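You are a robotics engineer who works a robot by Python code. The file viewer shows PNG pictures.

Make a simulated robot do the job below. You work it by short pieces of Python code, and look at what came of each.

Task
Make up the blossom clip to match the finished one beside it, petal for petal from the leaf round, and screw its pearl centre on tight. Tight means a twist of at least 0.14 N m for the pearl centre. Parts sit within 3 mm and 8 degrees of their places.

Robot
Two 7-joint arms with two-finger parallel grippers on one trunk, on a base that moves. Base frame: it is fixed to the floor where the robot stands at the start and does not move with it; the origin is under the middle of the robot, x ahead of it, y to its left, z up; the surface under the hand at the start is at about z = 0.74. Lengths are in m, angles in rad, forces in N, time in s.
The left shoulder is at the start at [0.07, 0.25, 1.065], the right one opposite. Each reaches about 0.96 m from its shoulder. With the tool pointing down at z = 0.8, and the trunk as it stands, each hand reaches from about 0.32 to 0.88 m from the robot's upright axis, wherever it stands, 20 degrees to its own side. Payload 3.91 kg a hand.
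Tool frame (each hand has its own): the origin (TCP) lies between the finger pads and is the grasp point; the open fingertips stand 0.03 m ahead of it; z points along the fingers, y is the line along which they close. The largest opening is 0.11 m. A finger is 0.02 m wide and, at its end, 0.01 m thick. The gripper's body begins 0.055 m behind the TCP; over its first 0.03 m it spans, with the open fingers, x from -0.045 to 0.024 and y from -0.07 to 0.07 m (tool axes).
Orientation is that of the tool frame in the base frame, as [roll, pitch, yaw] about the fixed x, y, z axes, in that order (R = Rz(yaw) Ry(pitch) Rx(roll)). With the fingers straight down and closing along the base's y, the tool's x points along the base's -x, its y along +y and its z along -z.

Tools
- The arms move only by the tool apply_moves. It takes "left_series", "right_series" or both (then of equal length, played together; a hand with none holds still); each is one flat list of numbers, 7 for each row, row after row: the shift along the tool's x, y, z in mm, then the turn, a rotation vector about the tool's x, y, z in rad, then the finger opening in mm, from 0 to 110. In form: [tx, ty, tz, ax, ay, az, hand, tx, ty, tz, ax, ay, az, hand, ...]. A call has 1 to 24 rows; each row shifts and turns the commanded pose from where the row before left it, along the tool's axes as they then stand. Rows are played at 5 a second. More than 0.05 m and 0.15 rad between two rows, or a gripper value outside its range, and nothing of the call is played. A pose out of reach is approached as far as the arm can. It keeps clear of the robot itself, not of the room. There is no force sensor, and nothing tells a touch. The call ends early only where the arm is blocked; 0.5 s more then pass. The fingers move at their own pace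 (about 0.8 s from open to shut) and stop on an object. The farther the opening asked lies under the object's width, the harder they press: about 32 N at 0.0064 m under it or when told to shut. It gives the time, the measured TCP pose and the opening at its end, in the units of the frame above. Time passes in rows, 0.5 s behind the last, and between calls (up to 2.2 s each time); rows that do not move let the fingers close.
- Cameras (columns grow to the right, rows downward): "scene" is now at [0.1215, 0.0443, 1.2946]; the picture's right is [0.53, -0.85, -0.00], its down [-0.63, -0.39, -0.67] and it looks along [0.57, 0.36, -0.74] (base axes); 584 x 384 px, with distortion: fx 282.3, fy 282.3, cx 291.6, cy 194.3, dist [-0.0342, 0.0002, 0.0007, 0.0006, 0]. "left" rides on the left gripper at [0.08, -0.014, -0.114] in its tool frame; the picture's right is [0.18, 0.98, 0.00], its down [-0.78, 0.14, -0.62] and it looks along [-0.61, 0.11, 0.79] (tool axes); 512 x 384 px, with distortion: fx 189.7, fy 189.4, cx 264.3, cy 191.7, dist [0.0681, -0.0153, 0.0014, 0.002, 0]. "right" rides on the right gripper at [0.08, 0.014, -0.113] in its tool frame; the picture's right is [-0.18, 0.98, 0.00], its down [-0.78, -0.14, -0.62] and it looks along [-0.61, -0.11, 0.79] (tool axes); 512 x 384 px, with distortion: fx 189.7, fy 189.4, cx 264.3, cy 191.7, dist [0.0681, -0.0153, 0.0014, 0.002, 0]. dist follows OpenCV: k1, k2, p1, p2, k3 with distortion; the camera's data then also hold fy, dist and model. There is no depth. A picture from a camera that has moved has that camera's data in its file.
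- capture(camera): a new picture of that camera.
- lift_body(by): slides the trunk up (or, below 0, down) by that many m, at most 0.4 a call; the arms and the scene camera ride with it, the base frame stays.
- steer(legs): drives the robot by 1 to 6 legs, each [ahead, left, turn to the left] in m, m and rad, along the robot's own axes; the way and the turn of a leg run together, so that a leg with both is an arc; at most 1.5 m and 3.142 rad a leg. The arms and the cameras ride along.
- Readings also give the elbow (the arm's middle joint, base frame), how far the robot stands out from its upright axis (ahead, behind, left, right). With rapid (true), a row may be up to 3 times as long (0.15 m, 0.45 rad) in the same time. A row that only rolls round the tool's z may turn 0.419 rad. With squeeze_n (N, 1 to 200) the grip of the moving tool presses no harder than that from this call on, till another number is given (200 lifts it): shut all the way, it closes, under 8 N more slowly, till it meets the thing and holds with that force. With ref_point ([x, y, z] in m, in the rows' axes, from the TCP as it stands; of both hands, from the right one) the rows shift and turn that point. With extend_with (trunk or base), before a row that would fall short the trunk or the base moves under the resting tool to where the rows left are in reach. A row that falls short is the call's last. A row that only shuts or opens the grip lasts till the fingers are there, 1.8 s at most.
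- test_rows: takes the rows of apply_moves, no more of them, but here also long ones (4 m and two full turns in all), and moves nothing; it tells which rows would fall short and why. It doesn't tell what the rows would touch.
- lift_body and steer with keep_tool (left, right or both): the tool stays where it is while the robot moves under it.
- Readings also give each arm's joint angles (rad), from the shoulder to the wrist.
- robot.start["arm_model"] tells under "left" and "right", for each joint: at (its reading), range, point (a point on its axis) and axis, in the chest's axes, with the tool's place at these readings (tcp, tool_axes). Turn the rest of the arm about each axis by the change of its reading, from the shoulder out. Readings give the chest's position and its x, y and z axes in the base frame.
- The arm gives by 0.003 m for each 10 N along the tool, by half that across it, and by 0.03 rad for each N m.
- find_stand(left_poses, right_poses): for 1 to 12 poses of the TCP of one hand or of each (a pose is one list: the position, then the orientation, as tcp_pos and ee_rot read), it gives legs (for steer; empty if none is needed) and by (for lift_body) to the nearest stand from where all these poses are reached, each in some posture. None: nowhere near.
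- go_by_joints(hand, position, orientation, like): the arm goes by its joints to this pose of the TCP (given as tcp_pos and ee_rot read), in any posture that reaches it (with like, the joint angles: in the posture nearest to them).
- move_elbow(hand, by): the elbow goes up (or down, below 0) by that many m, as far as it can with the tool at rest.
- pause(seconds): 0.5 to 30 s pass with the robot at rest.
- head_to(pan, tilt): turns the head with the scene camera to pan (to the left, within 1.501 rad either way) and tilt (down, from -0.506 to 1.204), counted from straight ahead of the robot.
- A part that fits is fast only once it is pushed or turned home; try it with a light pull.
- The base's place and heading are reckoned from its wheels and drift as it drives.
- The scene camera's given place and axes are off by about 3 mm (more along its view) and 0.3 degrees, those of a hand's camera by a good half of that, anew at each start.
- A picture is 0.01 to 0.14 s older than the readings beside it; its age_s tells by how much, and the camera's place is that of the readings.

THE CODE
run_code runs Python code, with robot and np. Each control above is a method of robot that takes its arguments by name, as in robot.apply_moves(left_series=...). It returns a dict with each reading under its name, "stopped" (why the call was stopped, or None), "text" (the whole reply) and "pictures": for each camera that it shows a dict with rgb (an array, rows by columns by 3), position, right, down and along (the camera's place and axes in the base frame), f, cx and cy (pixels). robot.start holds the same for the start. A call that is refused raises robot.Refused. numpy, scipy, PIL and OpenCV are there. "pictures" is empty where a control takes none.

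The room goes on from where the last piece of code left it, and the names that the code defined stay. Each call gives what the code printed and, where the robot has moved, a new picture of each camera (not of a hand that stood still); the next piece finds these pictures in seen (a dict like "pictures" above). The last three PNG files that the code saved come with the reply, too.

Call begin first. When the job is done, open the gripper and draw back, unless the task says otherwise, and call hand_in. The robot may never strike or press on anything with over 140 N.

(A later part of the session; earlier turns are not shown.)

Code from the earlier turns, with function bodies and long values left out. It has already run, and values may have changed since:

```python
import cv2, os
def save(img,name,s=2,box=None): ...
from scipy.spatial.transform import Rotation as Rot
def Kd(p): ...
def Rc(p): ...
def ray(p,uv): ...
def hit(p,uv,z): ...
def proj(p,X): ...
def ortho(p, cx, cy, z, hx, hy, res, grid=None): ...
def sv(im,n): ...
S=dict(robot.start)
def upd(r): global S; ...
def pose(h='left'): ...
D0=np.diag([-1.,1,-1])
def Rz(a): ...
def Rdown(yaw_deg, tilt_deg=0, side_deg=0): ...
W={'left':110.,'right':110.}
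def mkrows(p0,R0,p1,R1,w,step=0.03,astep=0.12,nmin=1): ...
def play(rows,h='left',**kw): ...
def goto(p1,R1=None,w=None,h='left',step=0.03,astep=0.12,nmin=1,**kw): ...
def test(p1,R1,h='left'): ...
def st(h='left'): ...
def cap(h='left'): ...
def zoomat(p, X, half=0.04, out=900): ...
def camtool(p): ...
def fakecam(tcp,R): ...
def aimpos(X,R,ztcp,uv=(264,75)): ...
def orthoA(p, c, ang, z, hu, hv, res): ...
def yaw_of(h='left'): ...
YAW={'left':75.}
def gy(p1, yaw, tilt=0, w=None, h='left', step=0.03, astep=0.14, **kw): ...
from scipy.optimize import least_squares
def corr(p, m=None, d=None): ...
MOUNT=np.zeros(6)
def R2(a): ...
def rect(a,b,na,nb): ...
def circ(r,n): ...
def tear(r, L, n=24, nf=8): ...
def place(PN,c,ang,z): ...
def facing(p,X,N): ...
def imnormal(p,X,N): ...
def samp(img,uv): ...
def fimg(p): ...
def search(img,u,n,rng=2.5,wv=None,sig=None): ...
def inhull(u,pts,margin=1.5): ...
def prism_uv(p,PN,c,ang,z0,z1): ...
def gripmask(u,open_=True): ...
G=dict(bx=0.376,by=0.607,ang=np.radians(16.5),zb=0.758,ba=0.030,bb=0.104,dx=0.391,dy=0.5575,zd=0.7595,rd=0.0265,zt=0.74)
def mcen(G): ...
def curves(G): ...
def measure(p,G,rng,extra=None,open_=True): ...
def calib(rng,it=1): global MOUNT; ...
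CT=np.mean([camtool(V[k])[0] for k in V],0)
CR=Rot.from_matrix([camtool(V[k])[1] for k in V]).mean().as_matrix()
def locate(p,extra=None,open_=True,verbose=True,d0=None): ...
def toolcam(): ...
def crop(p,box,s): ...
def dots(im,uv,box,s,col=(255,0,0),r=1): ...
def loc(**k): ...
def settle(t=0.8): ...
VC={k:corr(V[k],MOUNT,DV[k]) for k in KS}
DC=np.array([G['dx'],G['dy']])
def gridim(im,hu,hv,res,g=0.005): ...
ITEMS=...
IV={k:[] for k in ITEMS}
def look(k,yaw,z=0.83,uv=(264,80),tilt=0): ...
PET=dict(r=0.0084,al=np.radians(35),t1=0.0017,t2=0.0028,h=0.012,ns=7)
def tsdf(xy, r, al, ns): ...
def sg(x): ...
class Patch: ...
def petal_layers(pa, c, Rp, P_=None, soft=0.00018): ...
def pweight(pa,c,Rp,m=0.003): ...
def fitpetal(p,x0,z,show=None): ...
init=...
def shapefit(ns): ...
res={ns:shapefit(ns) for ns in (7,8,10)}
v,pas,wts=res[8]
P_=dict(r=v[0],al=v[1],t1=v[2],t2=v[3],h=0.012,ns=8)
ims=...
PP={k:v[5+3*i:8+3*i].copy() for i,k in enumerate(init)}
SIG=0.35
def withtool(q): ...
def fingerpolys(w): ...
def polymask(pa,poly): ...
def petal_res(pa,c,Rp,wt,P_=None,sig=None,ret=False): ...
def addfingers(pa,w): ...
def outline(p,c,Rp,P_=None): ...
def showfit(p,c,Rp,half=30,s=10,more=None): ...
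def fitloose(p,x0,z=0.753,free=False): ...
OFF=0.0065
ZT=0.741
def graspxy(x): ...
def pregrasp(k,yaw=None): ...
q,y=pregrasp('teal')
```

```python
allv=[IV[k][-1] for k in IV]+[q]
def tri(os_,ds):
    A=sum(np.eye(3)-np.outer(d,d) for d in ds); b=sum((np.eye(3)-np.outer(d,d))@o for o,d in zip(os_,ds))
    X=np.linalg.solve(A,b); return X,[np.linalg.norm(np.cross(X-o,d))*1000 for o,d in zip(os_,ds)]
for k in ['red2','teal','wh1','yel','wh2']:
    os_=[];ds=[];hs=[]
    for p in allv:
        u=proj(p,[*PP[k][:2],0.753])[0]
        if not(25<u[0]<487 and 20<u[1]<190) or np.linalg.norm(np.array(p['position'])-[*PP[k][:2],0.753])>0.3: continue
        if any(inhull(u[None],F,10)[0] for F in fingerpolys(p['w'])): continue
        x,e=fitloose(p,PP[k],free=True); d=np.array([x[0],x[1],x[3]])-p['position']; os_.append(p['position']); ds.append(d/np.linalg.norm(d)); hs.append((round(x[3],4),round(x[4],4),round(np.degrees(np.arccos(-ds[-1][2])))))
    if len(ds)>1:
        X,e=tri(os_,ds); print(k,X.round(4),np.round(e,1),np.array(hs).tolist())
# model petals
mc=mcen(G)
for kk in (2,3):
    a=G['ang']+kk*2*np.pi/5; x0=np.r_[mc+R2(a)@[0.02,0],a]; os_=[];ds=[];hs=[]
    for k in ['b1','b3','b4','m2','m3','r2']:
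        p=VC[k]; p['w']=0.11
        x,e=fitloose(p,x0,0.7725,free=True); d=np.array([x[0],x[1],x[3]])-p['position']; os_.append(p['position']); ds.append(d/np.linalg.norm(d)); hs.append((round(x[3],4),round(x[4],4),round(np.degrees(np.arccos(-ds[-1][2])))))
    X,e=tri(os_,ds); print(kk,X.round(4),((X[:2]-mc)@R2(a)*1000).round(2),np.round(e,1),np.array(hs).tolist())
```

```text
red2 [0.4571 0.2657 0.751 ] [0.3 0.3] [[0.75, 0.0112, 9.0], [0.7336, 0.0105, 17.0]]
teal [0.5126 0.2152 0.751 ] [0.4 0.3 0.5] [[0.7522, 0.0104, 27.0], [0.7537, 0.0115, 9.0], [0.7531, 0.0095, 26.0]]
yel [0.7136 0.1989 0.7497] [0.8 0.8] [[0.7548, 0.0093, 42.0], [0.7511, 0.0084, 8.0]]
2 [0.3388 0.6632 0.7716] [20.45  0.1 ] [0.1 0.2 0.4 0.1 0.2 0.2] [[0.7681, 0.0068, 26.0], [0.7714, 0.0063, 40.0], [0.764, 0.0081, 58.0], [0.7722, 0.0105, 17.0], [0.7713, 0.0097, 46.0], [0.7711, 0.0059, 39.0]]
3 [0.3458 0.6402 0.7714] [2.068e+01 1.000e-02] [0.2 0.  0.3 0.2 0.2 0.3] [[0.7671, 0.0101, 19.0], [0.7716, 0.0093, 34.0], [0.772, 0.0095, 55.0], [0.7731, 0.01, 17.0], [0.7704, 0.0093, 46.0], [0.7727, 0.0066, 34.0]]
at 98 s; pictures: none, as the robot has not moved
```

```python
PET['h']=0.010; ZP=0.751; RHO=0.0205
PET['r']*=1.008
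for k in PP: PP[k]=fitloose(IV[k][-1],PP[k],ZP)[0][:3]
def rel(dw,dyaw=0,w=None,n=1,h='left',**kw):
    # relative move: dw in base axes (m), dyaw about the vertical (deg)
    p0,R0=pose(h)
    if w is not None: W[h]=float(w)
    rows=mkrows(p0,R0,p0+np.array(dw,float),Rz(np.radians(dyaw))@R0,W[h],0.03,0.12,n); YAW[h]+=dyaw
    return play(rows,h,**kw)
def vyaw(q): M=q['Rv']@D0; return np.arctan2(M[1,0],M[0,0])
def wrap(a): return (a+np.pi)%(2*np.pi)-np.pi
def grasperr(k,q=None):
    if q is None: q=withtool(corr(cap()))
    y,e=fitloose(q,PP[k],ZP); PP[k]=y[:3]
    tip=q['tcpv']+q['Rv']@[0,0,0.027]
    d=graspxy(y)-tip[:2]; dy=np.degrees(wrap(y[2]-vyaw(q)))
    print('petal',y[:2].round(4),np.degrees(y[2]).round(1),'e',round(e,1),'| move (out,lat) mm',(d@R2(y[2])*1000).round(2),'dyaw',dy.round(1),'z vis/read',q['tcpv'][2].round(4),q['tcp'][2])
    return q,y,d,dy
q,y,d,dy=grasperr('teal',q)
ZG=ZT+0.03+0.0035
rel([*d,ZG+0.004-q['tcpv'][2]],dy,n=4); settle()
q,y,d,dy=grasperr('teal')
rel([*d,ZG-(q['tcpv'][2]+q['tcp'][2])/2],dy,n=2); settle()
q,y,d,dy=grasperr('teal')
sv(showfit(q,np.array([y[0],y[1],ZP]),Rz(y[2])),'a.png')
```

```text
petal [0.5123 0.2147] -15.5 e 7.3 | move (out,lat) mm [ 0.65 -1.06] dyaw 0.1 z vis/read 0.7976 0.7972
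petal [0.5142 0.2152] -15.5 e 7.5 | move (out,lat) mm [1.37 0.91] dyaw 0.3 z vis/read 0.7791 0.7784
petal [0.5136 0.2149] -16.1 e 5.5 | move (out,lat) mm [-0.22 -1.34] dyaw -0.9 z vis/read 0.7733 0.7728
at 101 s; pictures: scene, left, a.png
```

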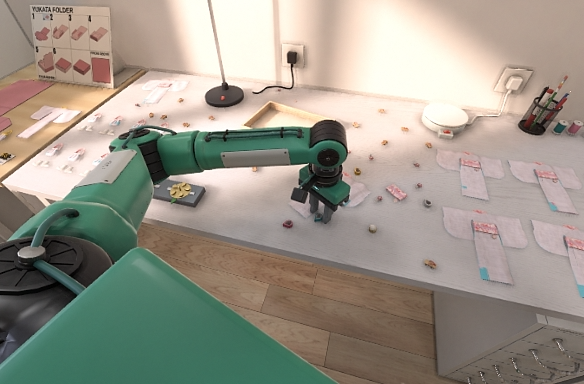

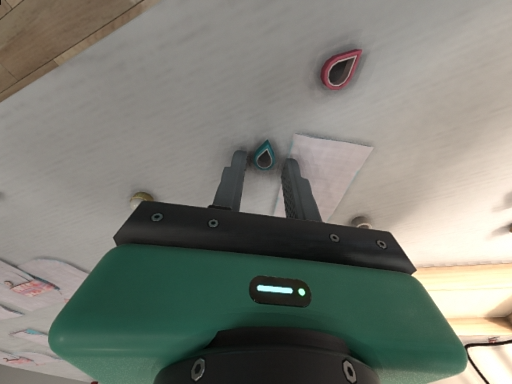

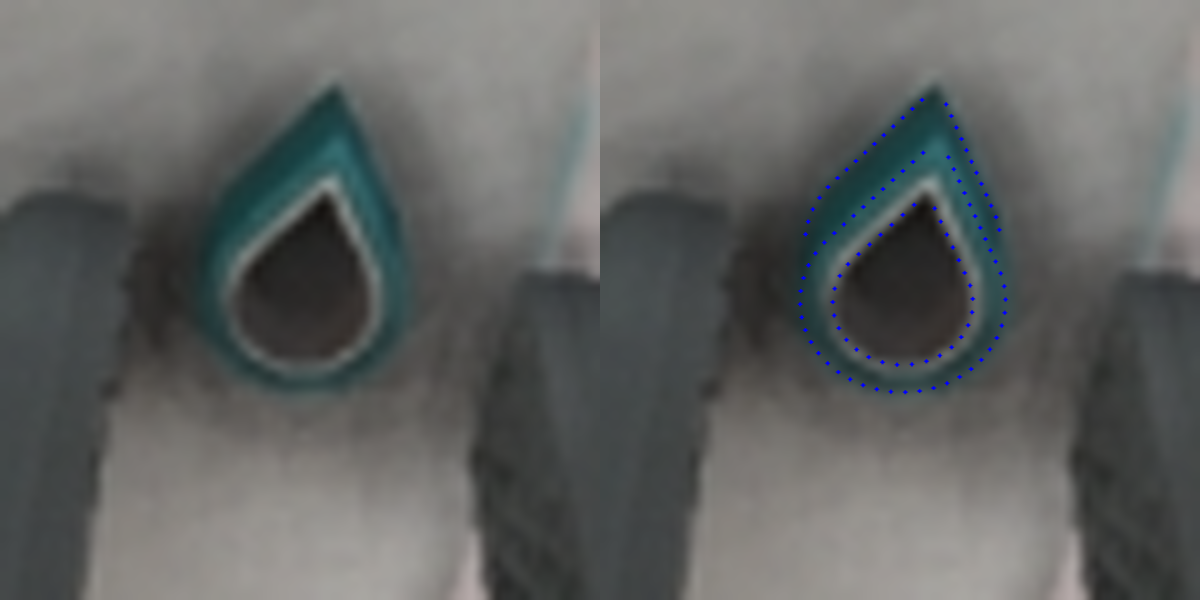

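```python
rel([*(d*0.7),0.0008],0,w=24,n=2); settle()
q,y,d,dy=grasperr('teal')
def tcview(p):
    t=toolcam(); t['rgb']=p['rgb']; t['w']=p['w']; return t
RT0=np.diag([-1.,1,-1])   # petal axes in the tool frame: outward = -x tool, up = -z tool
def fitheld(p,x0,zt,free=False):
    # x: centre (tool x,y), turn, z of the top face in the tool frame, two tilts
    t=tcview(p); x=np.r_[x0[:3],zt,0,0]; pa=Patch(t,[x[0],x[1],zt],24); addfingers(pa,p['w'])
    Rp=lambda v: RT0@Rot.from_rotvec([v[4],v[5],0]).as_matrix()@Rz(v[2])
    for it in range(2):
        wt=pweight(pa,x[[0,1,3]],Rp(x))
        if free:
            s=least_squares(lambda v:petal_res(pa,v[[0,1,3]],Rp(v),wt),x,x_scale=[1e-3,1e-3,.1,1e-3,.1,.1],max_nfev=20); x=s.x
        else:
            s=least_squares(lambda v:petal_res(pa,np.array([v[0],v[1],zt]),Rp(np.r_[v,zt,0,0]),wt),x[:3],x_scale=[1e-3,1e-3,.1],max_nfev=20); x[:3]=s.x
    print('held: x,y,z mm',(x[[0,1,3]]*1000).round(2),'turn',np.degrees(x[2]).round(1),'tilts',np.degrees(x[4:]).round(1),'e',np.sqrt(2*s.cost/3/(wt**2).sum()).round(1),'w',p['w'])
    return x,Rp(x),t
W['left']=0; play([[0,0,0,0,0,0,0]]*2,squeeze_n=12); settle(1.0); st()
g1=withtool(corr(cap()))
zt=np.mean([g1['tcpv'][2],g1['tcp'][2],q['tcpv'][2],q['tcp'][2]])-ZP; print(zt)
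hx,hR,t=fitheld(g1,[OFF,0,0],zt); im1=showfit(t,hx[[0,1,3]],hR)
rel([0,0,0.04],n=4); settle(); st()
g2=cap(); hx,hR,t=fitheld(g2,hx,zt); im2=showfit(t,hx[[0,1,3]],hR); fitheld(g2,hx,zt,True)
sv(np.vstack([im1,im2]),'a.png')
```

```text
petal [0.5134 0.2144] -15.3 e 5.9 | move (out,lat) mm [-0.53  0.74] dyaw -0.1 z vis/read 0.7742 0.7743
left t 105.2 p [0.5199 0.2124 0.7756] yaw/pitch/roll [-15.22  -0.29   0.26] w 0.017 q [1.059, 0.81, -1.197, 1.976, 1.237, -1.691, 0.813]
0.023778801717882048
held: x,y,z mm [ 7.08  0.52 23.78] turn -0.2 tilts [0. 0.] e 5.4 w 0.017
left t 107.8 p [0.5201 0.2114 0.8141] yaw/pitch/roll [-15.22  -0.11   0.15] w 0.017 q [1.112, 0.813, -1.168, 1.995, 1.304, -1.745, 0.829]
held: x,y,z mm [ 6.86  0.41 23.78] turn -0.4 tilts [0. 0.] e 10.8 w 0.017
held: x,y,z mm [ 8.2   0.15 22.2 ] turn -0.9 tilts [ 1.1 -4.3] e 10.1 w 0.017
at 108 s; pictures: scene, left, a.png
```

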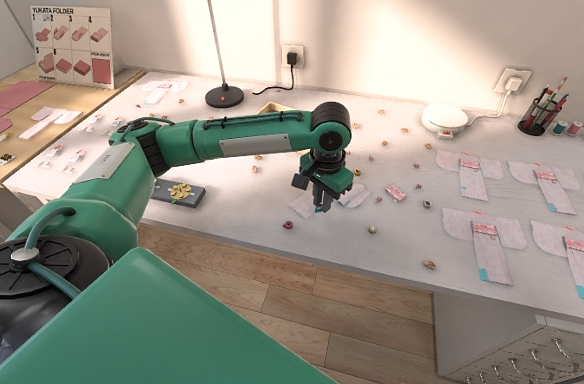

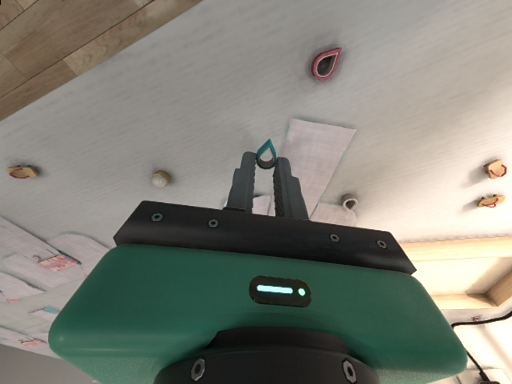

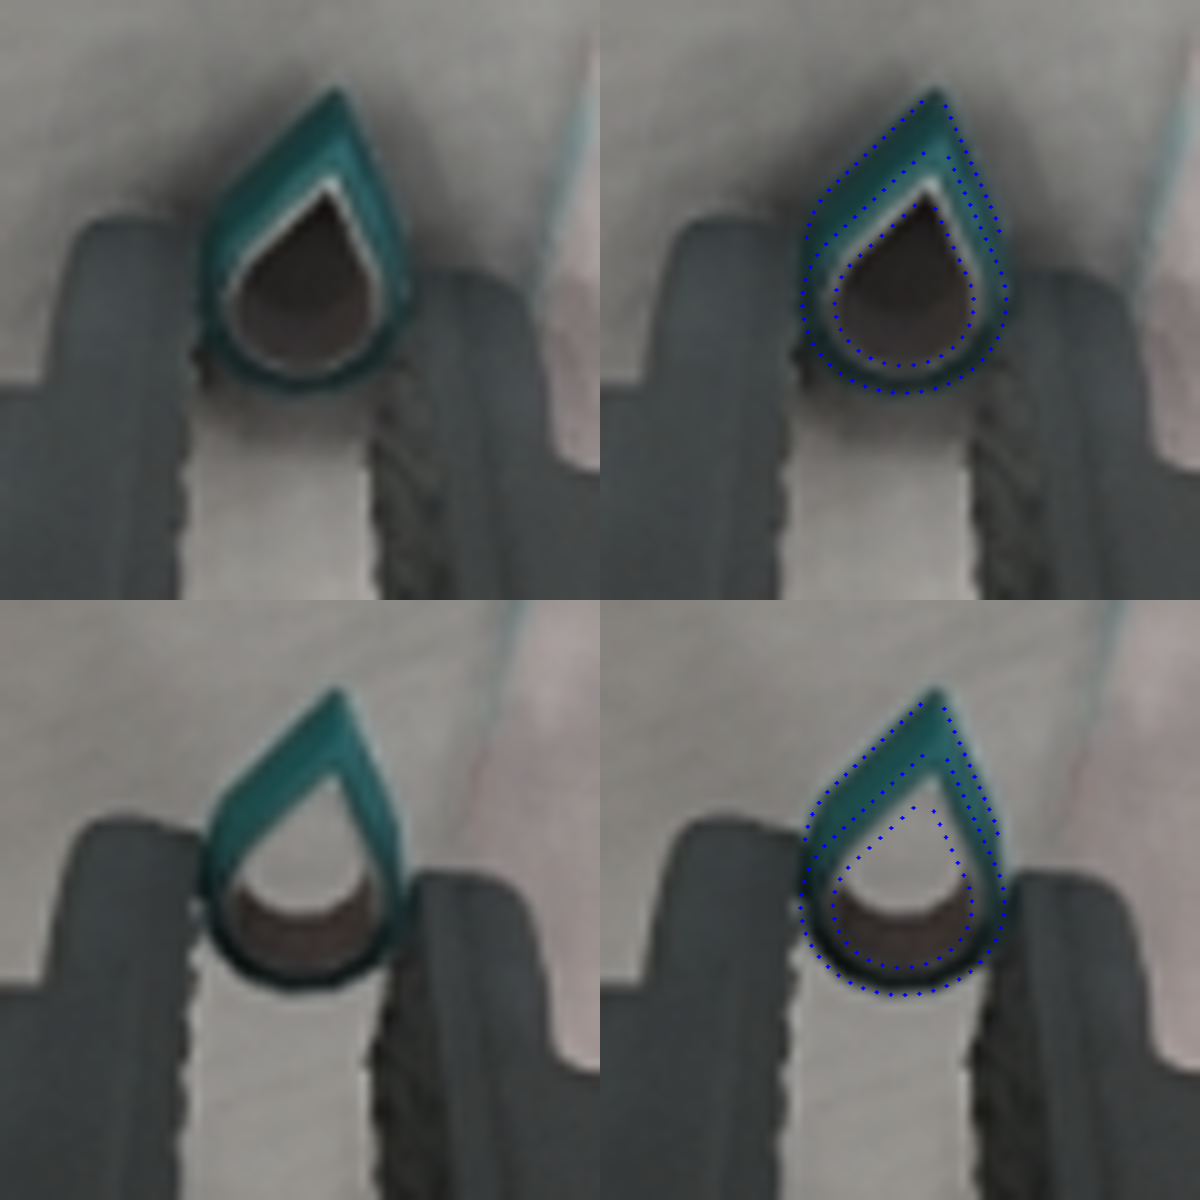

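```python
HELD=dict(x=(hx+np.array([0.0001,0,0,0,0,0])),R=hR)
gy([0.50,0.27,0.86],0); gy([0.37,0.563,0.85],140); settle(); st()
print(S['text'])
print(test([0.364,0.566,0.80],Rdown(161.3)))
print(test([0.364,0.566,0.80],Rdown(165)))
```

```text
left t 114.3 p [0.3706 0.5612 0.849 ] yaw/pitch/roll [ 1.3966e+02 -1.1000e-01  1.5000e-01] w 0.0 q [0.867, 1.81, -1.056, 2.056, 1.628, -1.349, 2.721]
t: 114.3
left_tcp_pos: [0.3706, 0.5612, 0.849]
left_ee_rot: [3.139, 0.002, -0.704]
left_width: 0.0
left_joint angles: [0.867, 1.81, -1.056, 2.056, 1.628, -1.349, 2.721]
left_elbow: [0.017, 0.6413, 1.1224]
right_tcp_pos: [0.4482, -0.36, 1.0293]
right_ee_rot: [-3.139, -0.001, -3.141]
right_width: 0.1101
right_joint angles: [1.827, 1.243, -1.41, 2.089, -1.29, 1.876, -2.244]
right_elbow: [0.2135, -0.6215, 1.1059]
trunk travel left (down, up): [-0.5, 0.44]
robot x, y, heading: [0.0004, -0.0004, -0.001]
stands out: [0.503, 0.29, 0.713, 0.697]
chest position: [0.0028, -0.0, 1.0621]
chest axes: [[1.0, 0.0, -0.0022], [0.0, 1.0, -0.0004], [0.0022, 0.0004, 1.0]]
head pan, tilt: [0.56, 0.831]
every row is in reach
every row is in reach
at 114 s; pictures: scene, left
```

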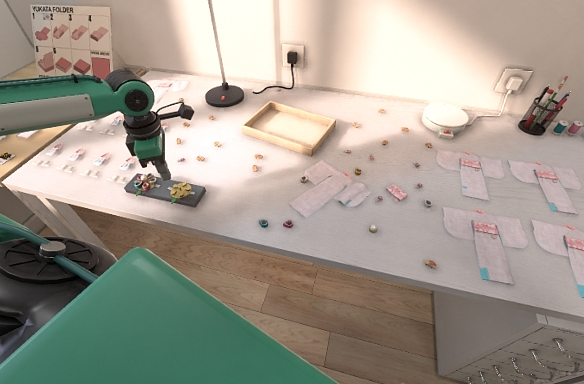

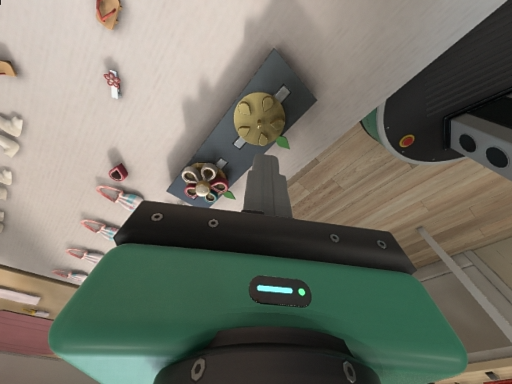

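```python
print(hit(seen['scene'],[[263.5,223]],0.746))
ITEMS['teal']=list(hit(seen['scene'],[[263.5,223]],0.746)[0][:2])
pic=look('teal',60); st()
sv(np.hstack([zoomat(pic,[*ITEMS['teal'],0.746],0.06,700),gridim(orthoA(pic,ITEMS['teal'],0,ZP,0.035,0.035,0.0001),0.035,0.035,0.0001)]),'a.png')
```

```text
[[0.42691693 0.31498837 0.746     ]]
left t 117.5 p [0.4465 0.3659 0.8321] yaw/pitch/roll [60.19  0.17  0.15] w 0.0702 q [0.993, 1.286, -1.042, 2.178, 1.428, -1.632, 1.895]
at 117 s; pictures: scene, left, a.png
```

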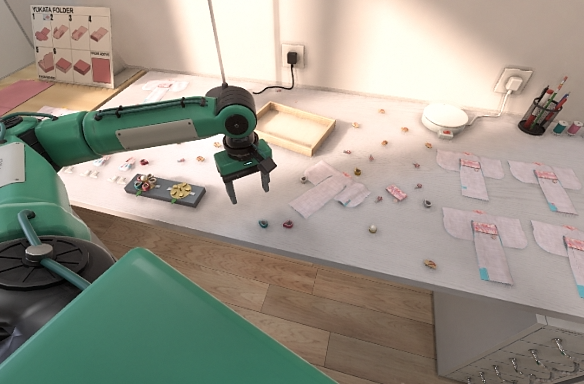

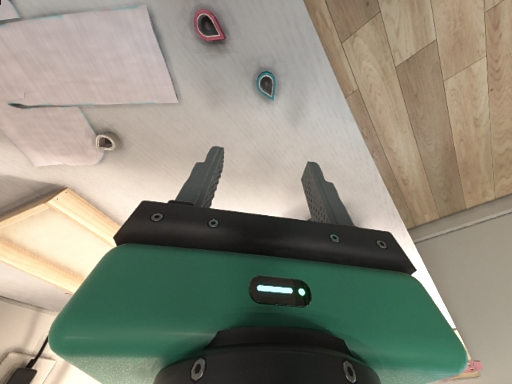

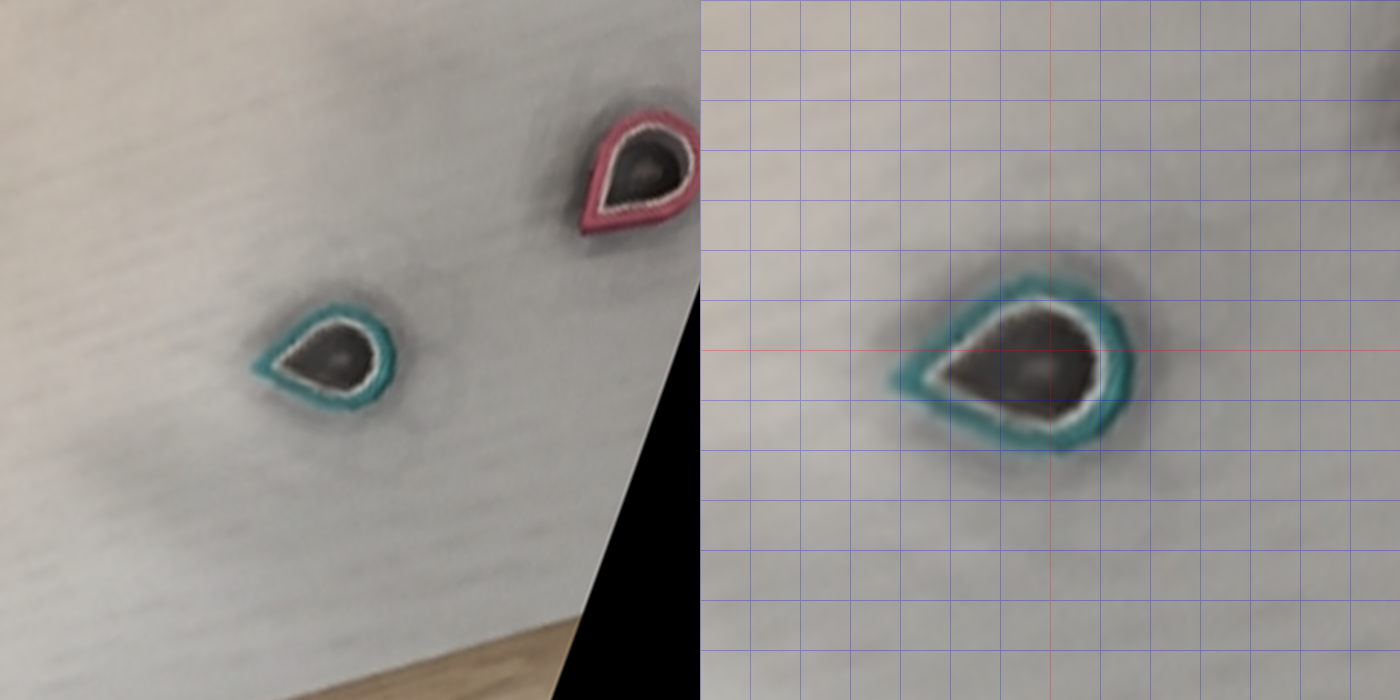

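```python
x,e=fitloose(pic,[ITEMS['teal'][0]-0.0015,ITEMS['teal'][1]+0.001,np.radians(-97)],ZP); print(x,e,np.degrees(x[2])); PP['teal']=x[:3]
OFF=0.004
def approach(k,depth=0.0065,yaw=None):
    x=PP[k]; yaw=np.degrees(x[2]) if yaw is None else yaw
    gy([*graspxy(x),0.83],yaw,w=30); gy([*graspxy(x),0.795],yaw); settle(0.6)
    zg=ZP+0.03-depth
    q,y,d,dy=grasperr(k)
    rel([*d,zg+0.004-(q['tcpv'][2]+q['tcp'][2])/2],dy,n=3); settle(0.6)
    q,y,d,dy=grasperr(k)
    rel([*(d*0.6),zg-(q['tcpv'][2]+q['tcp'][2])/2],dy*0.5,w=24,n=2); settle(0.6)
    q,y,d,dy=grasperr(k)
    for i in range(3):
        dz=zg-(q['tcpv'][2]+q['tcp'][2])/2
        if np.linalg.norm(d)<0.0008 and abs(dz)<0.0009: break
        rel([*(d*0.6),dz*0.6],0,n=1); settle(0.6); q,y,d,dy=grasperr(k)
    return q,y
q,y=approach('teal'); st()
sv(showfit(q,np.array([y[0],y[1],ZP]),Rz(y[2])),'a.png')
```

```text
[ 0.42544535  0.31597046 -1.45257846  0.751       0.01      ] 7.697544757932949 -83.22661494821575
petal [0.4254 0.3169] -82.7 e 7.4 | move (out,lat) mm [-0.01  1.58] dyaw 0.6 z vis/read 0.7956 0.7961
petal [0.4244 0.317 ] -82.8 e 7.4 | move (out,lat) mm [0.54 0.47] dyaw 0.1 z vis/read 0.7781 0.7781
petal [0.4271 0.3165] -82.7 e 6.9 | move (out,lat) mm [ 0.59 -0.07] dyaw -0.3 z vis/read 0.774 0.7741
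left t 126.7 p [0.4282 0.3124 0.7741] yaw/pitch/roll [-8.254e+01  1.700e-01  3.000e-02] w 0.0235 q [0.93, 1.185, -1.157, 2.236, 1.271, -1.564, -0.438]
at 127 s; pictures: scene, left, a.png
```

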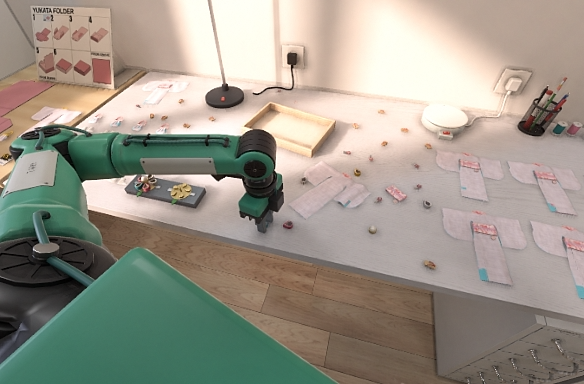

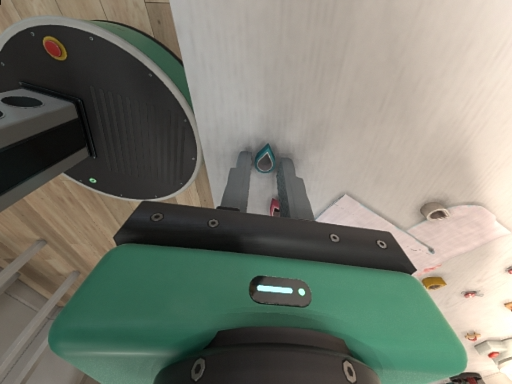

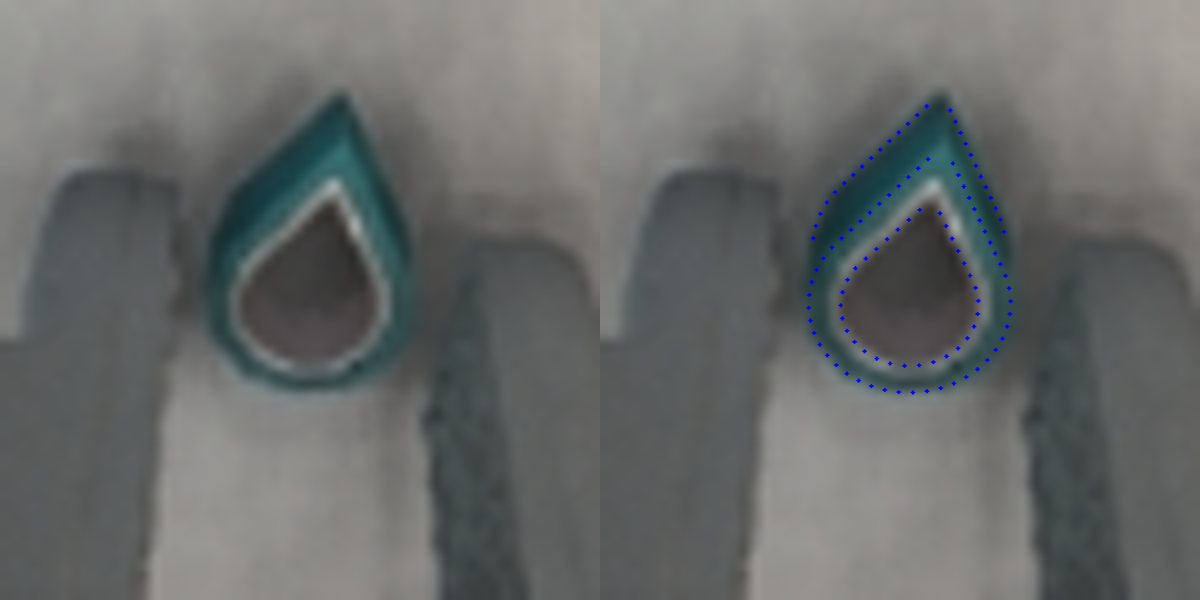

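```python
def close(q,f=12):
    W['left']=0; play([[0,0,0,0,0,0,0]]*2,squeeze_n=f); settle(0.8)
    g=withtool(corr(cap()))
    zt=np.mean([g['tcpv'][2],g['tcp'][2],q['tcpv'][2],q['tcp'][2]])-ZP
    hx,hR,t=fitheld(g,[OFF,0,0],zt); return hx,hR,t,zt
hx,hR,t,zt=close(q); ims=[showfit(t,hx[[0,1,3]],hR,22,8)[:,:352]]
rel([0,0,0.005],n=2); settle(0.5)
def chk():
    global hx,hR,t
    g=cap(); print('t',S['t'],end=' ')
    if g['w']<0.012: print('LOST',g['w']); return False
    hx,hR,t=fitheld(g,hx,zt); ims.append(showfit(t,hx[[0,1,3]],hR,22,8)[:,:352]); return True
ok=chk()
for i in range(3):
    if ok: settle(5); ok=chk()
for dw,dyw in [([0.03,0.06,0],0),([0,0,0],60),([0,0,0],-60),([-0.03,-0.06,0],0)]:
    if ok: rel(dw,dyw); settle(0.5); ok=chk()
ims+=[ims[0]*0]*(10-len(ims))
sv(np.vstack([np.hstack(ims[:5]),np.hstack(ims[5:10])]),'a.png')
```

```text
held: x,y,z mm [ 4.23  0.36 23.09] turn -1.0 tilts [0. 0.] e 6.7 w 0.0169
t 130.4 held: x,y,z mm [ 4.28  0.4  23.09] turn -0.8 tilts [0. 0.] e 9.3 w 0.0169
t 135.4 held: x,y,z mm [ 4.28  0.4  23.09] turn -0.7 tilts [0. 0.] e 8.7 w 0.0169
t 140.4 held: x,y,z mm [ 4.27  0.39 23.09] turn -0.8 tilts [0. 0.] e 9.0 w 0.0169
t 145.4 held: x,y,z mm [ 4.26  0.4  23.09] turn -0.7 tilts [0. 0.] e 8.9 w 0.0169
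t 147.0 held: x,y,z mm [ 4.27  0.34 23.09] turn -1.1 tilts [0. 0.] e 8.9 w 0.0169
t 149.8 held: x,y,z mm [ 4.24  0.41 23.09] turn -0.4 tilts [0. 0.] e 7.6 w 0.0169
t 152.4 held: x,y,z mm [ 4.28  0.36 23.09] turn -0.8 tilts [0. 0.] e 8.2 w 0.0169
t 153.9 held: x,y,z mm [ 4.28  0.4  23.09] turn -0.8 tilts [0. 0.] e 8.4 w 0.0169
at 154 s; pictures: scene, left, a.png
```

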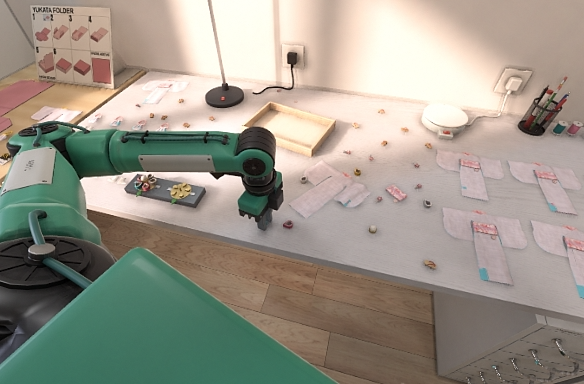

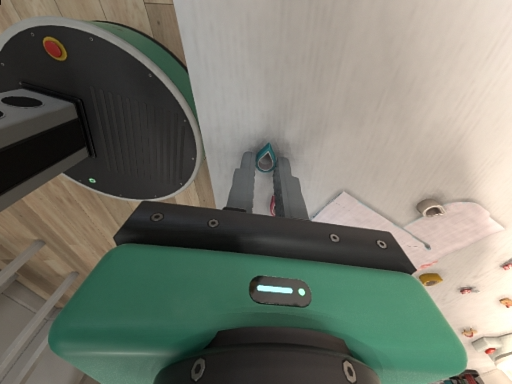

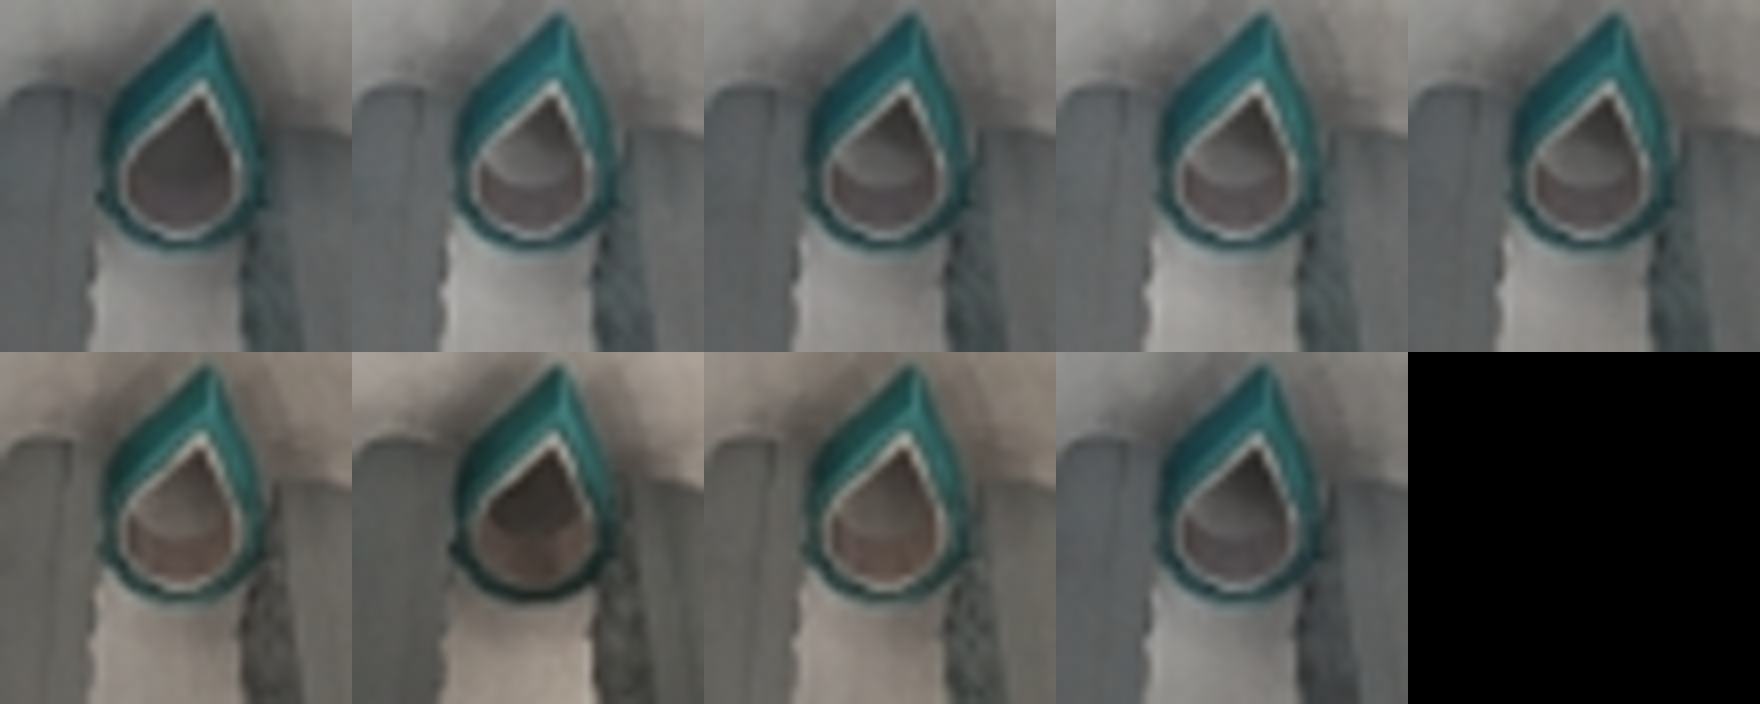

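```python
ims=[]
gy([0.47,0.42,0.785],0,step=0.02,astep=0.1); ok=chk()
if ok: gy([0.47,0.44,0.785],100,step=0.02,astep=0.1); ok=chk()
if ok: gy([0.46,0.47,0.82],110,step=0.02,astep=0.1); ok=chk()
def slot(k):
    a=G['ang']+k*2*np.pi/5; return DC+RHO*np.array([np.cos(a),np.sin(a)]),a
c,a=slot(2)
if ok:
    tx=c+hx[0]*np.array([np.cos(a),np.sin(a)])
    gy([*tx,0.82],140,step=0.02,astep=0.1); ok=chk(); st()
if ok:
    print(test([*tx,0.82],Rdown(np.degrees(a))))
    r=gy([*tx,0.82],np.degrees(a),step=0.02,astep=0.05); settle(); ok=chk(); st(); print(r['text'])
```

```text
t 157.4 held: x,y,z mm [ 4.2   0.44 23.09] turn -0.8 tilts [0. 0.] e 9.7 w 0.0169
t 161.5 held: x,y,z mm [ 4.17  0.51 23.09] turn -0.3 tilts [0. 0.] e 11.8 w 0.0169
t 162.5 held: x,y,z mm [ 4.09  0.53 23.09] turn -0.6 tilts [0. 0.] e 13.6 w 0.0169
t 165.0 held: x,y,z mm [ 4.27  0.41 23.09] turn -0.3 tilts [0. 0.] e 17.5 w 0.0169
left t 165.0 p [0.3655 0.5651 0.8185] yaw/pitch/roll [139.84   0.34  -0.26] w 0.0169 q [0.819, 1.813, -1.107, 2.058, 1.592, -1.246, 2.723]
every row is in reach
t 170.0 held: x,y,z mm [ 4.07  0.37 23.09] turn -14.9 tilts [0. 0.] e 16.1 w 0.0169
left t 170.0 p [0.365  0.5648 0.8201] yaw/pitch/roll [161.32  -0.34   0.21] w 0.0169 q [-0.284, 2.349, -0.588, 2.051, 2.224, -0.55, 2.784]
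t: 169.2
left_tcp_pos: [0.3652, 0.5647, 0.8201]
left_ee_rot: [3.139, 0.006, -0.326]
left_width: 0.0169
left_joint angles: [-0.284, 2.349, -0.588, 2.051, 2.224, -0.548, 2.784]
left_elbow: [0.1633, 0.5433, 1.3229]
right_tcp_pos: [0.4487, -0.3587, 1.0287]
right_ee_rot: [-3.139, -0.001, -3.141]
right_width: 0.1101
right_joint angles: [1.826, 1.244, -1.41, 2.093, -1.292, 1.874, -2.244]
right_elbow: [0.2152, -0.6238, 1.1052]
left joints allow a turn about the tool's z of: [5.934, -0.698]
trunk travel left (down, up): [-0.5, 0.44]
robot x, y, heading: [0.0004, -0.0004, -0.001]
stands out: [0.504, 0.29, 0.627, 0.698]
chest position: [0.0029, 0.0002, 1.0638]
chest axes: [[1.0, 0.0, -0.0027], [0.0, 1.0, 0.0], [0.0027, 0.0, 1.0]]
head pan, tilt: [0.56, 0.831]
at 170 s; pictures: scene, left
```

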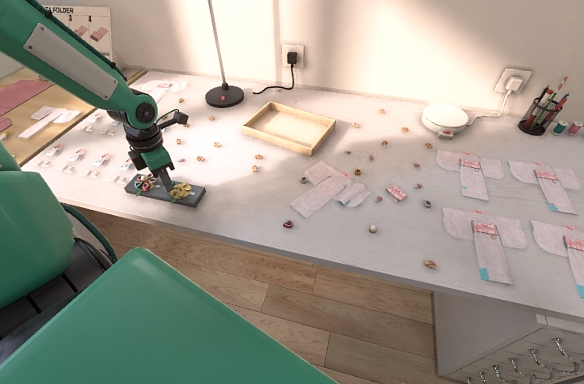

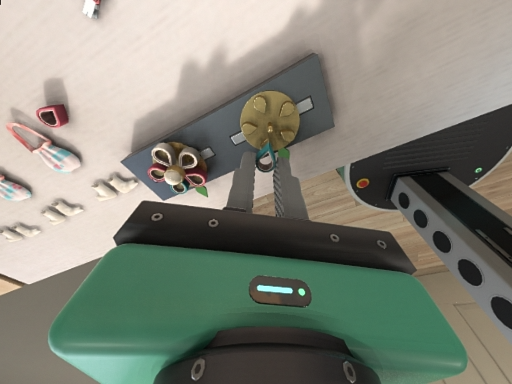

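```python
g=cap(); t=tcview(g)
H0=np.array([0.00426,0.0004,np.radians(-0.7),zt,0,0])
sv(np.vstack([showfit(t,H0[[0,1,3]],RT0@Rz(H0[2]),30,10),showfit(t,hx[[0,1,3]],hR,30,10)]),'a.png')
sv(np.hstack(ims),'b.png')
```

```text
at 170 s; pictures: a.png, b.png
```

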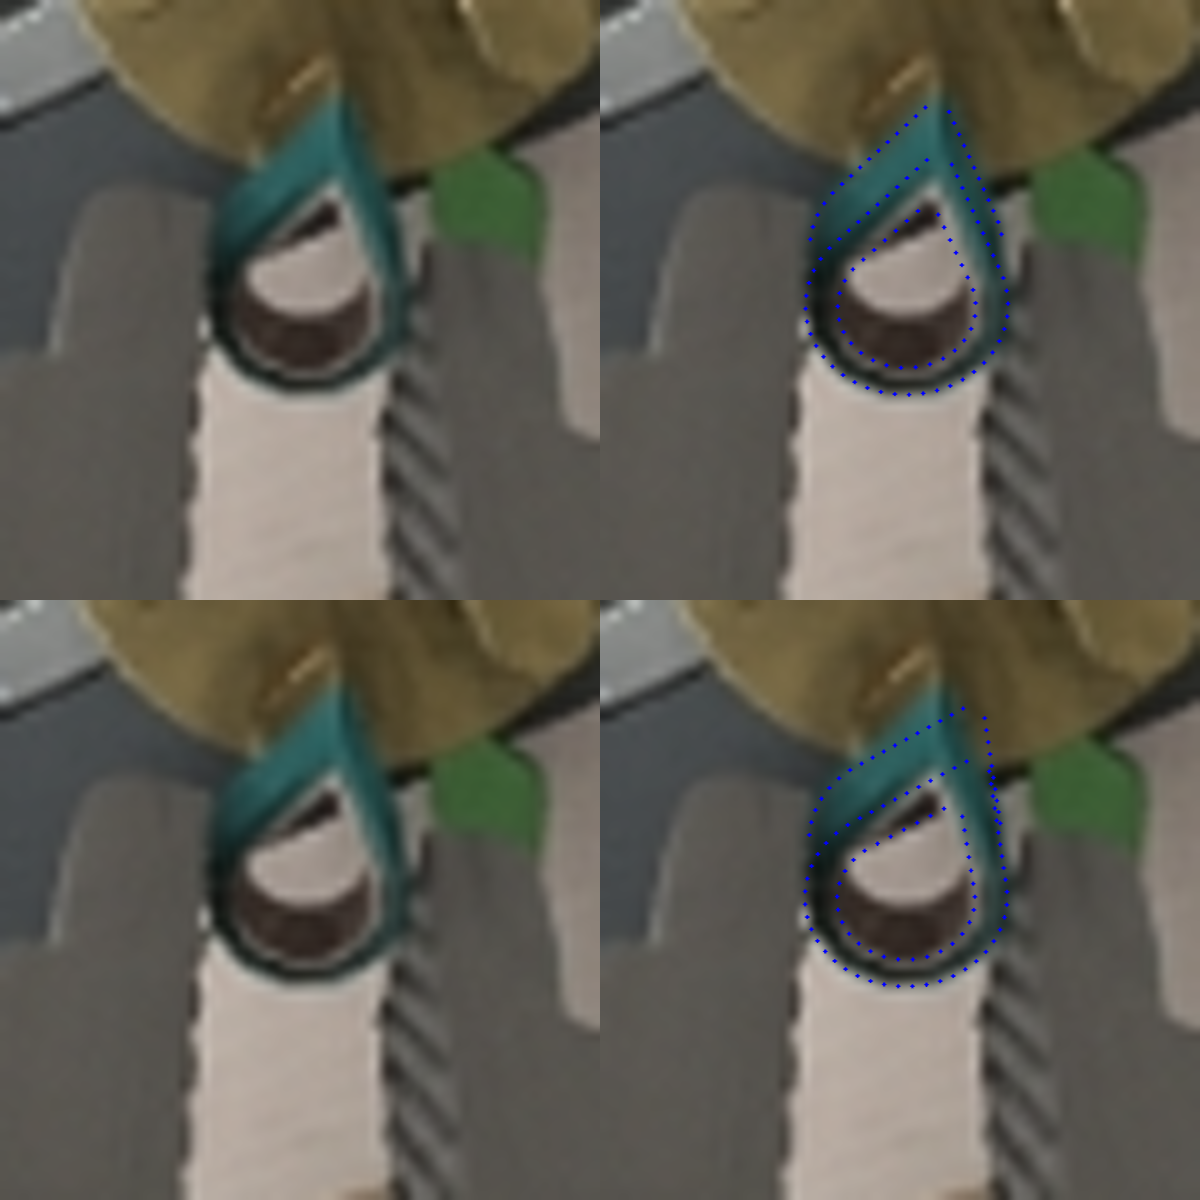

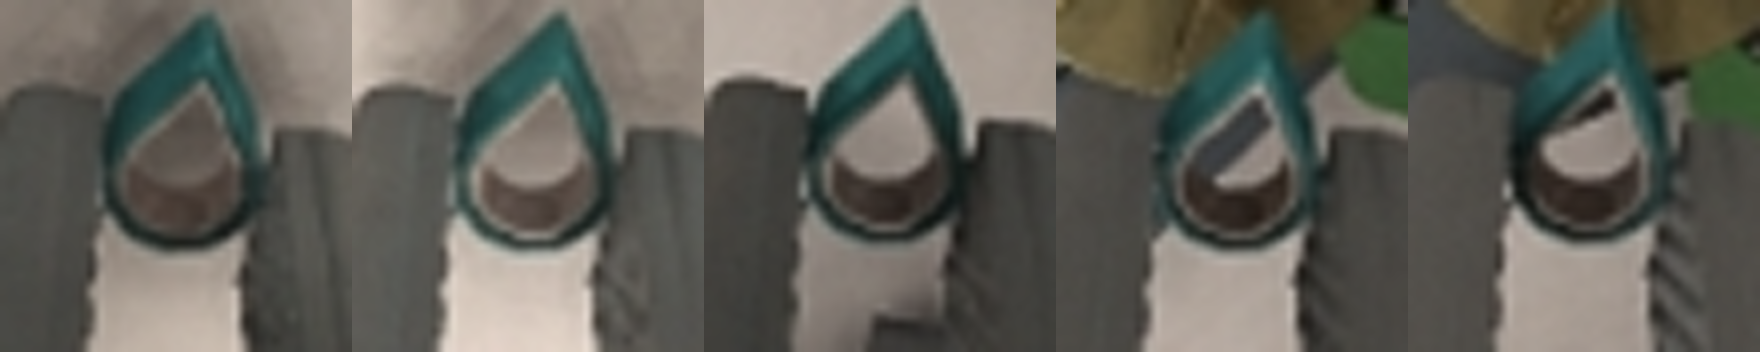

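```python
ZD=G['zd']; ZB=ZD+0.0055
PLACED=[]
def heldpoly(H):
    tc=toolcam(); Rp=RT0@Rz(H[2]); o=tear(0.0087,0.015,12,3)[0]; o=np.r_[o,[[-0.0152,0]]]
    return proj(tc,np.r_[np.c_[o,np.zeros(len(o))],np.c_[o,np.full(len(o),-0.01)]]@Rp.T+H[[0,1,3]])
def placedpolys(q):
    out=[]
    for k in PLACED:
        c,a=slot(k); out.append(prism_uv(q,tear(0.009,0.0155,12,3),c,a,ZD,ZD+0.0115))
    return out
def bossdots(q,ks=range(5)):
    return np.concatenate([proj(q,place(tear(0.0052,0.0091,14,4),*slot(k),ZB)[0]) for k in ks]+[proj(q,place(circ(G['rd'],60),DC,0,ZD)[0])])
def slerr(k,H,show=None):
    p=cap(); q=locate(p,extra=fingerpolys(p['w'])+[heldpoly(H)]+placedpolys(corr(p)),open_=False,verbose=False)
    Rp=q['Rv']@RT0@Rz(H[2]); top=q['tcpv']+q['Rv']@H[[0,1,3]]; bot=top-Rp[:,2]*PET['h']
    c,a=slot(k); d=c-bot[:2]; dy=np.degrees(wrap(a-np.arctan2(Rp[1,0],Rp[0,0])))
    print('t',S['t'],'move (out,lat) mm',(d@R2(a)*1000).round(2),'dyaw',dy.round(1),'bottom above disc mm',((bot[2]-ZD)*1000).round(2),'tilt',np.degrees(Rp[:2,2]@R2(a)).round(1),'tcp z vis/read',q['tcpv'][2].round(4),p['tcp'][2],'w',p['w'])
    if show is not None:
        u=np.round(proj(q,[*((DC+c)/2),ZB])[0]).astype(int); box=(u[0]-50,u[1]-50,u[0]+50,u[1]+50)
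        a_=crop(p,box,8); b=a_.copy(); dots(b,outline(q,top,Rp),box,8,(0,0,255),1.3); dots(b,bossdots(q),box,8,(255,0,0),1.3); show.append(np.hstack([a_,b]))
    return q,d,dy,bot[2]-ZD
q,d,dy,hb=slerr(2,H0)
rel([*d,0.012-hb],dy,n=4); settle(); q,d,dy,hb=slerr(2,H0)
rel([*(d*0.8),0.008-hb],dy*0.7,n=2); settle(); sh=[]; q,d,dy,hb=slerr(2,H0,sh); sv(sh[0],'a.png')
```

```text
t 170.0 move (out,lat) mm [-0.51  0.14] dyaw 0.6 bottom above disc mm 25.44 tilt [-0.4 -0.1] tcp z vis/read 0.8201 0.8201 w 0.0169
t 171.9 move (out,lat) mm [-1.19 -0.11] dyaw 0.2 bottom above disc mm 11.75 tilt [-0.3 -0.2] tcp z vis/read 0.8064 0.8064 w 0.0169
t 173.4 move (out,lat) mm [0.6  0.63] dyaw -0.4 bottom above disc mm 7.93 tilt [-0.4 -0.3] tcp z vis/read 0.8026 0.8036 w 0.0169
at 173 s; pictures: scene, left, a.png
```

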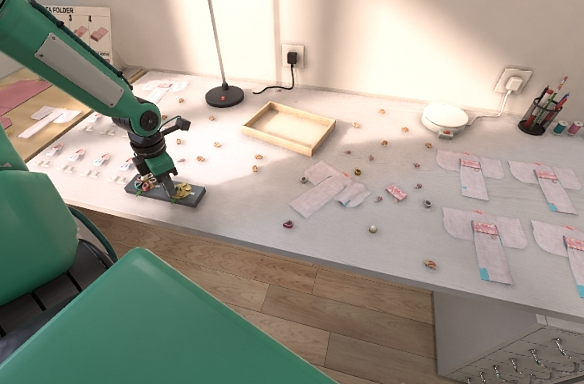

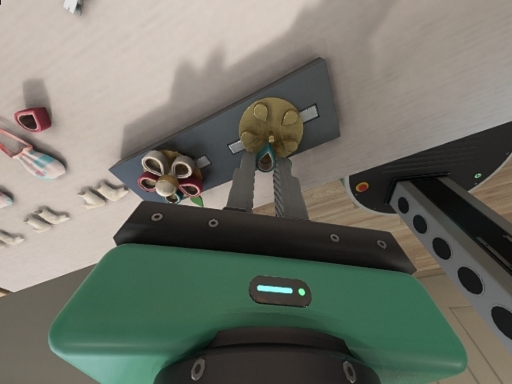

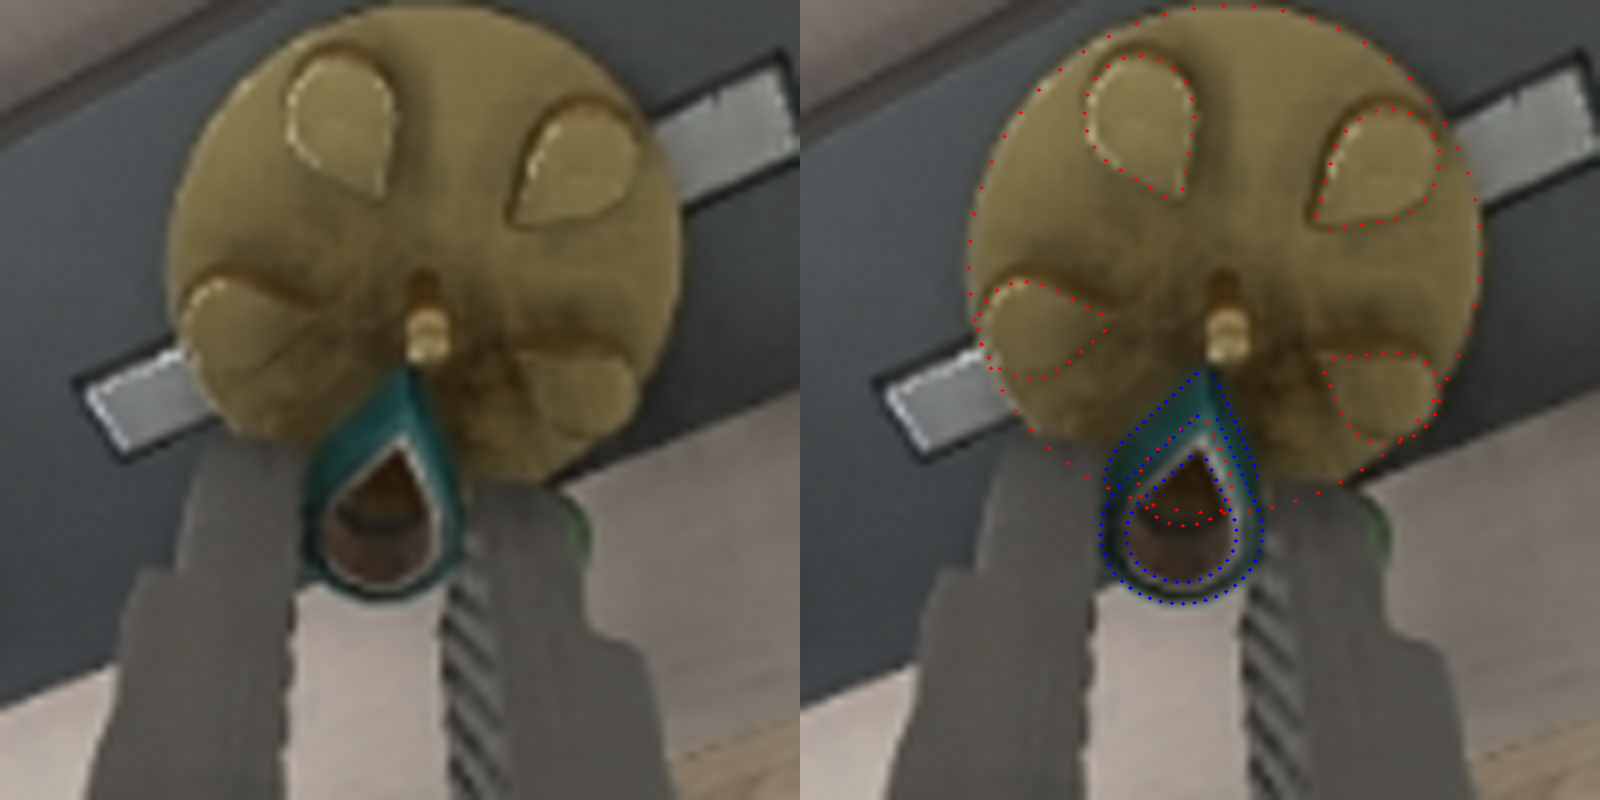

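```python
def align(k,H,h_t,tol=0.00035,nmax=8):
    q,d,dy,hb=slerr(k,H)
    for i in range(nmax):
        if np.linalg.norm(d)<tol and abs(hb-h_t)<0.0007 and abs(dy)<1.2: break
        rel([*(d*0.6),(h_t-hb)*0.7],dy*0.5 if abs(dy)>.5 else 0); settle(0.7); q,d,dy,hb=slerr(k,H)
    return q,d,dy,hb
q,d,dy,hb=align(2,H0,0.0065)
sh=[]
if np.linalg.norm(d)<0.0005:
    rel([0,0,-0.0025],n=2); settle(0.7); q,d,dy,hb=slerr(2,H0,sh); sv(sh[0],'a.png')
```

```text
t 173.4 move (out,lat) mm [0.57 0.64] dyaw -0.4 bottom above disc mm 7.89 tilt [-0.4 -0.3] tcp z vis/read 0.8026 0.8036 w 0.0169
t 174.8 move (out,lat) mm [ 0.26 -0.1 ] dyaw -0.4 bottom above disc mm 7.14 tilt [-0.3  0.1] tcp z vis/read 0.8018 0.8024 w 0.0169
t 177.2 move (out,lat) mm [-0.05 -0.22] dyaw -0.4 bottom above disc mm 4.75 tilt [-0.4  0.2] tcp z vis/read 0.7995 0.7993 w 0.0169
at 177 s; pictures: scene, left, a.png
```

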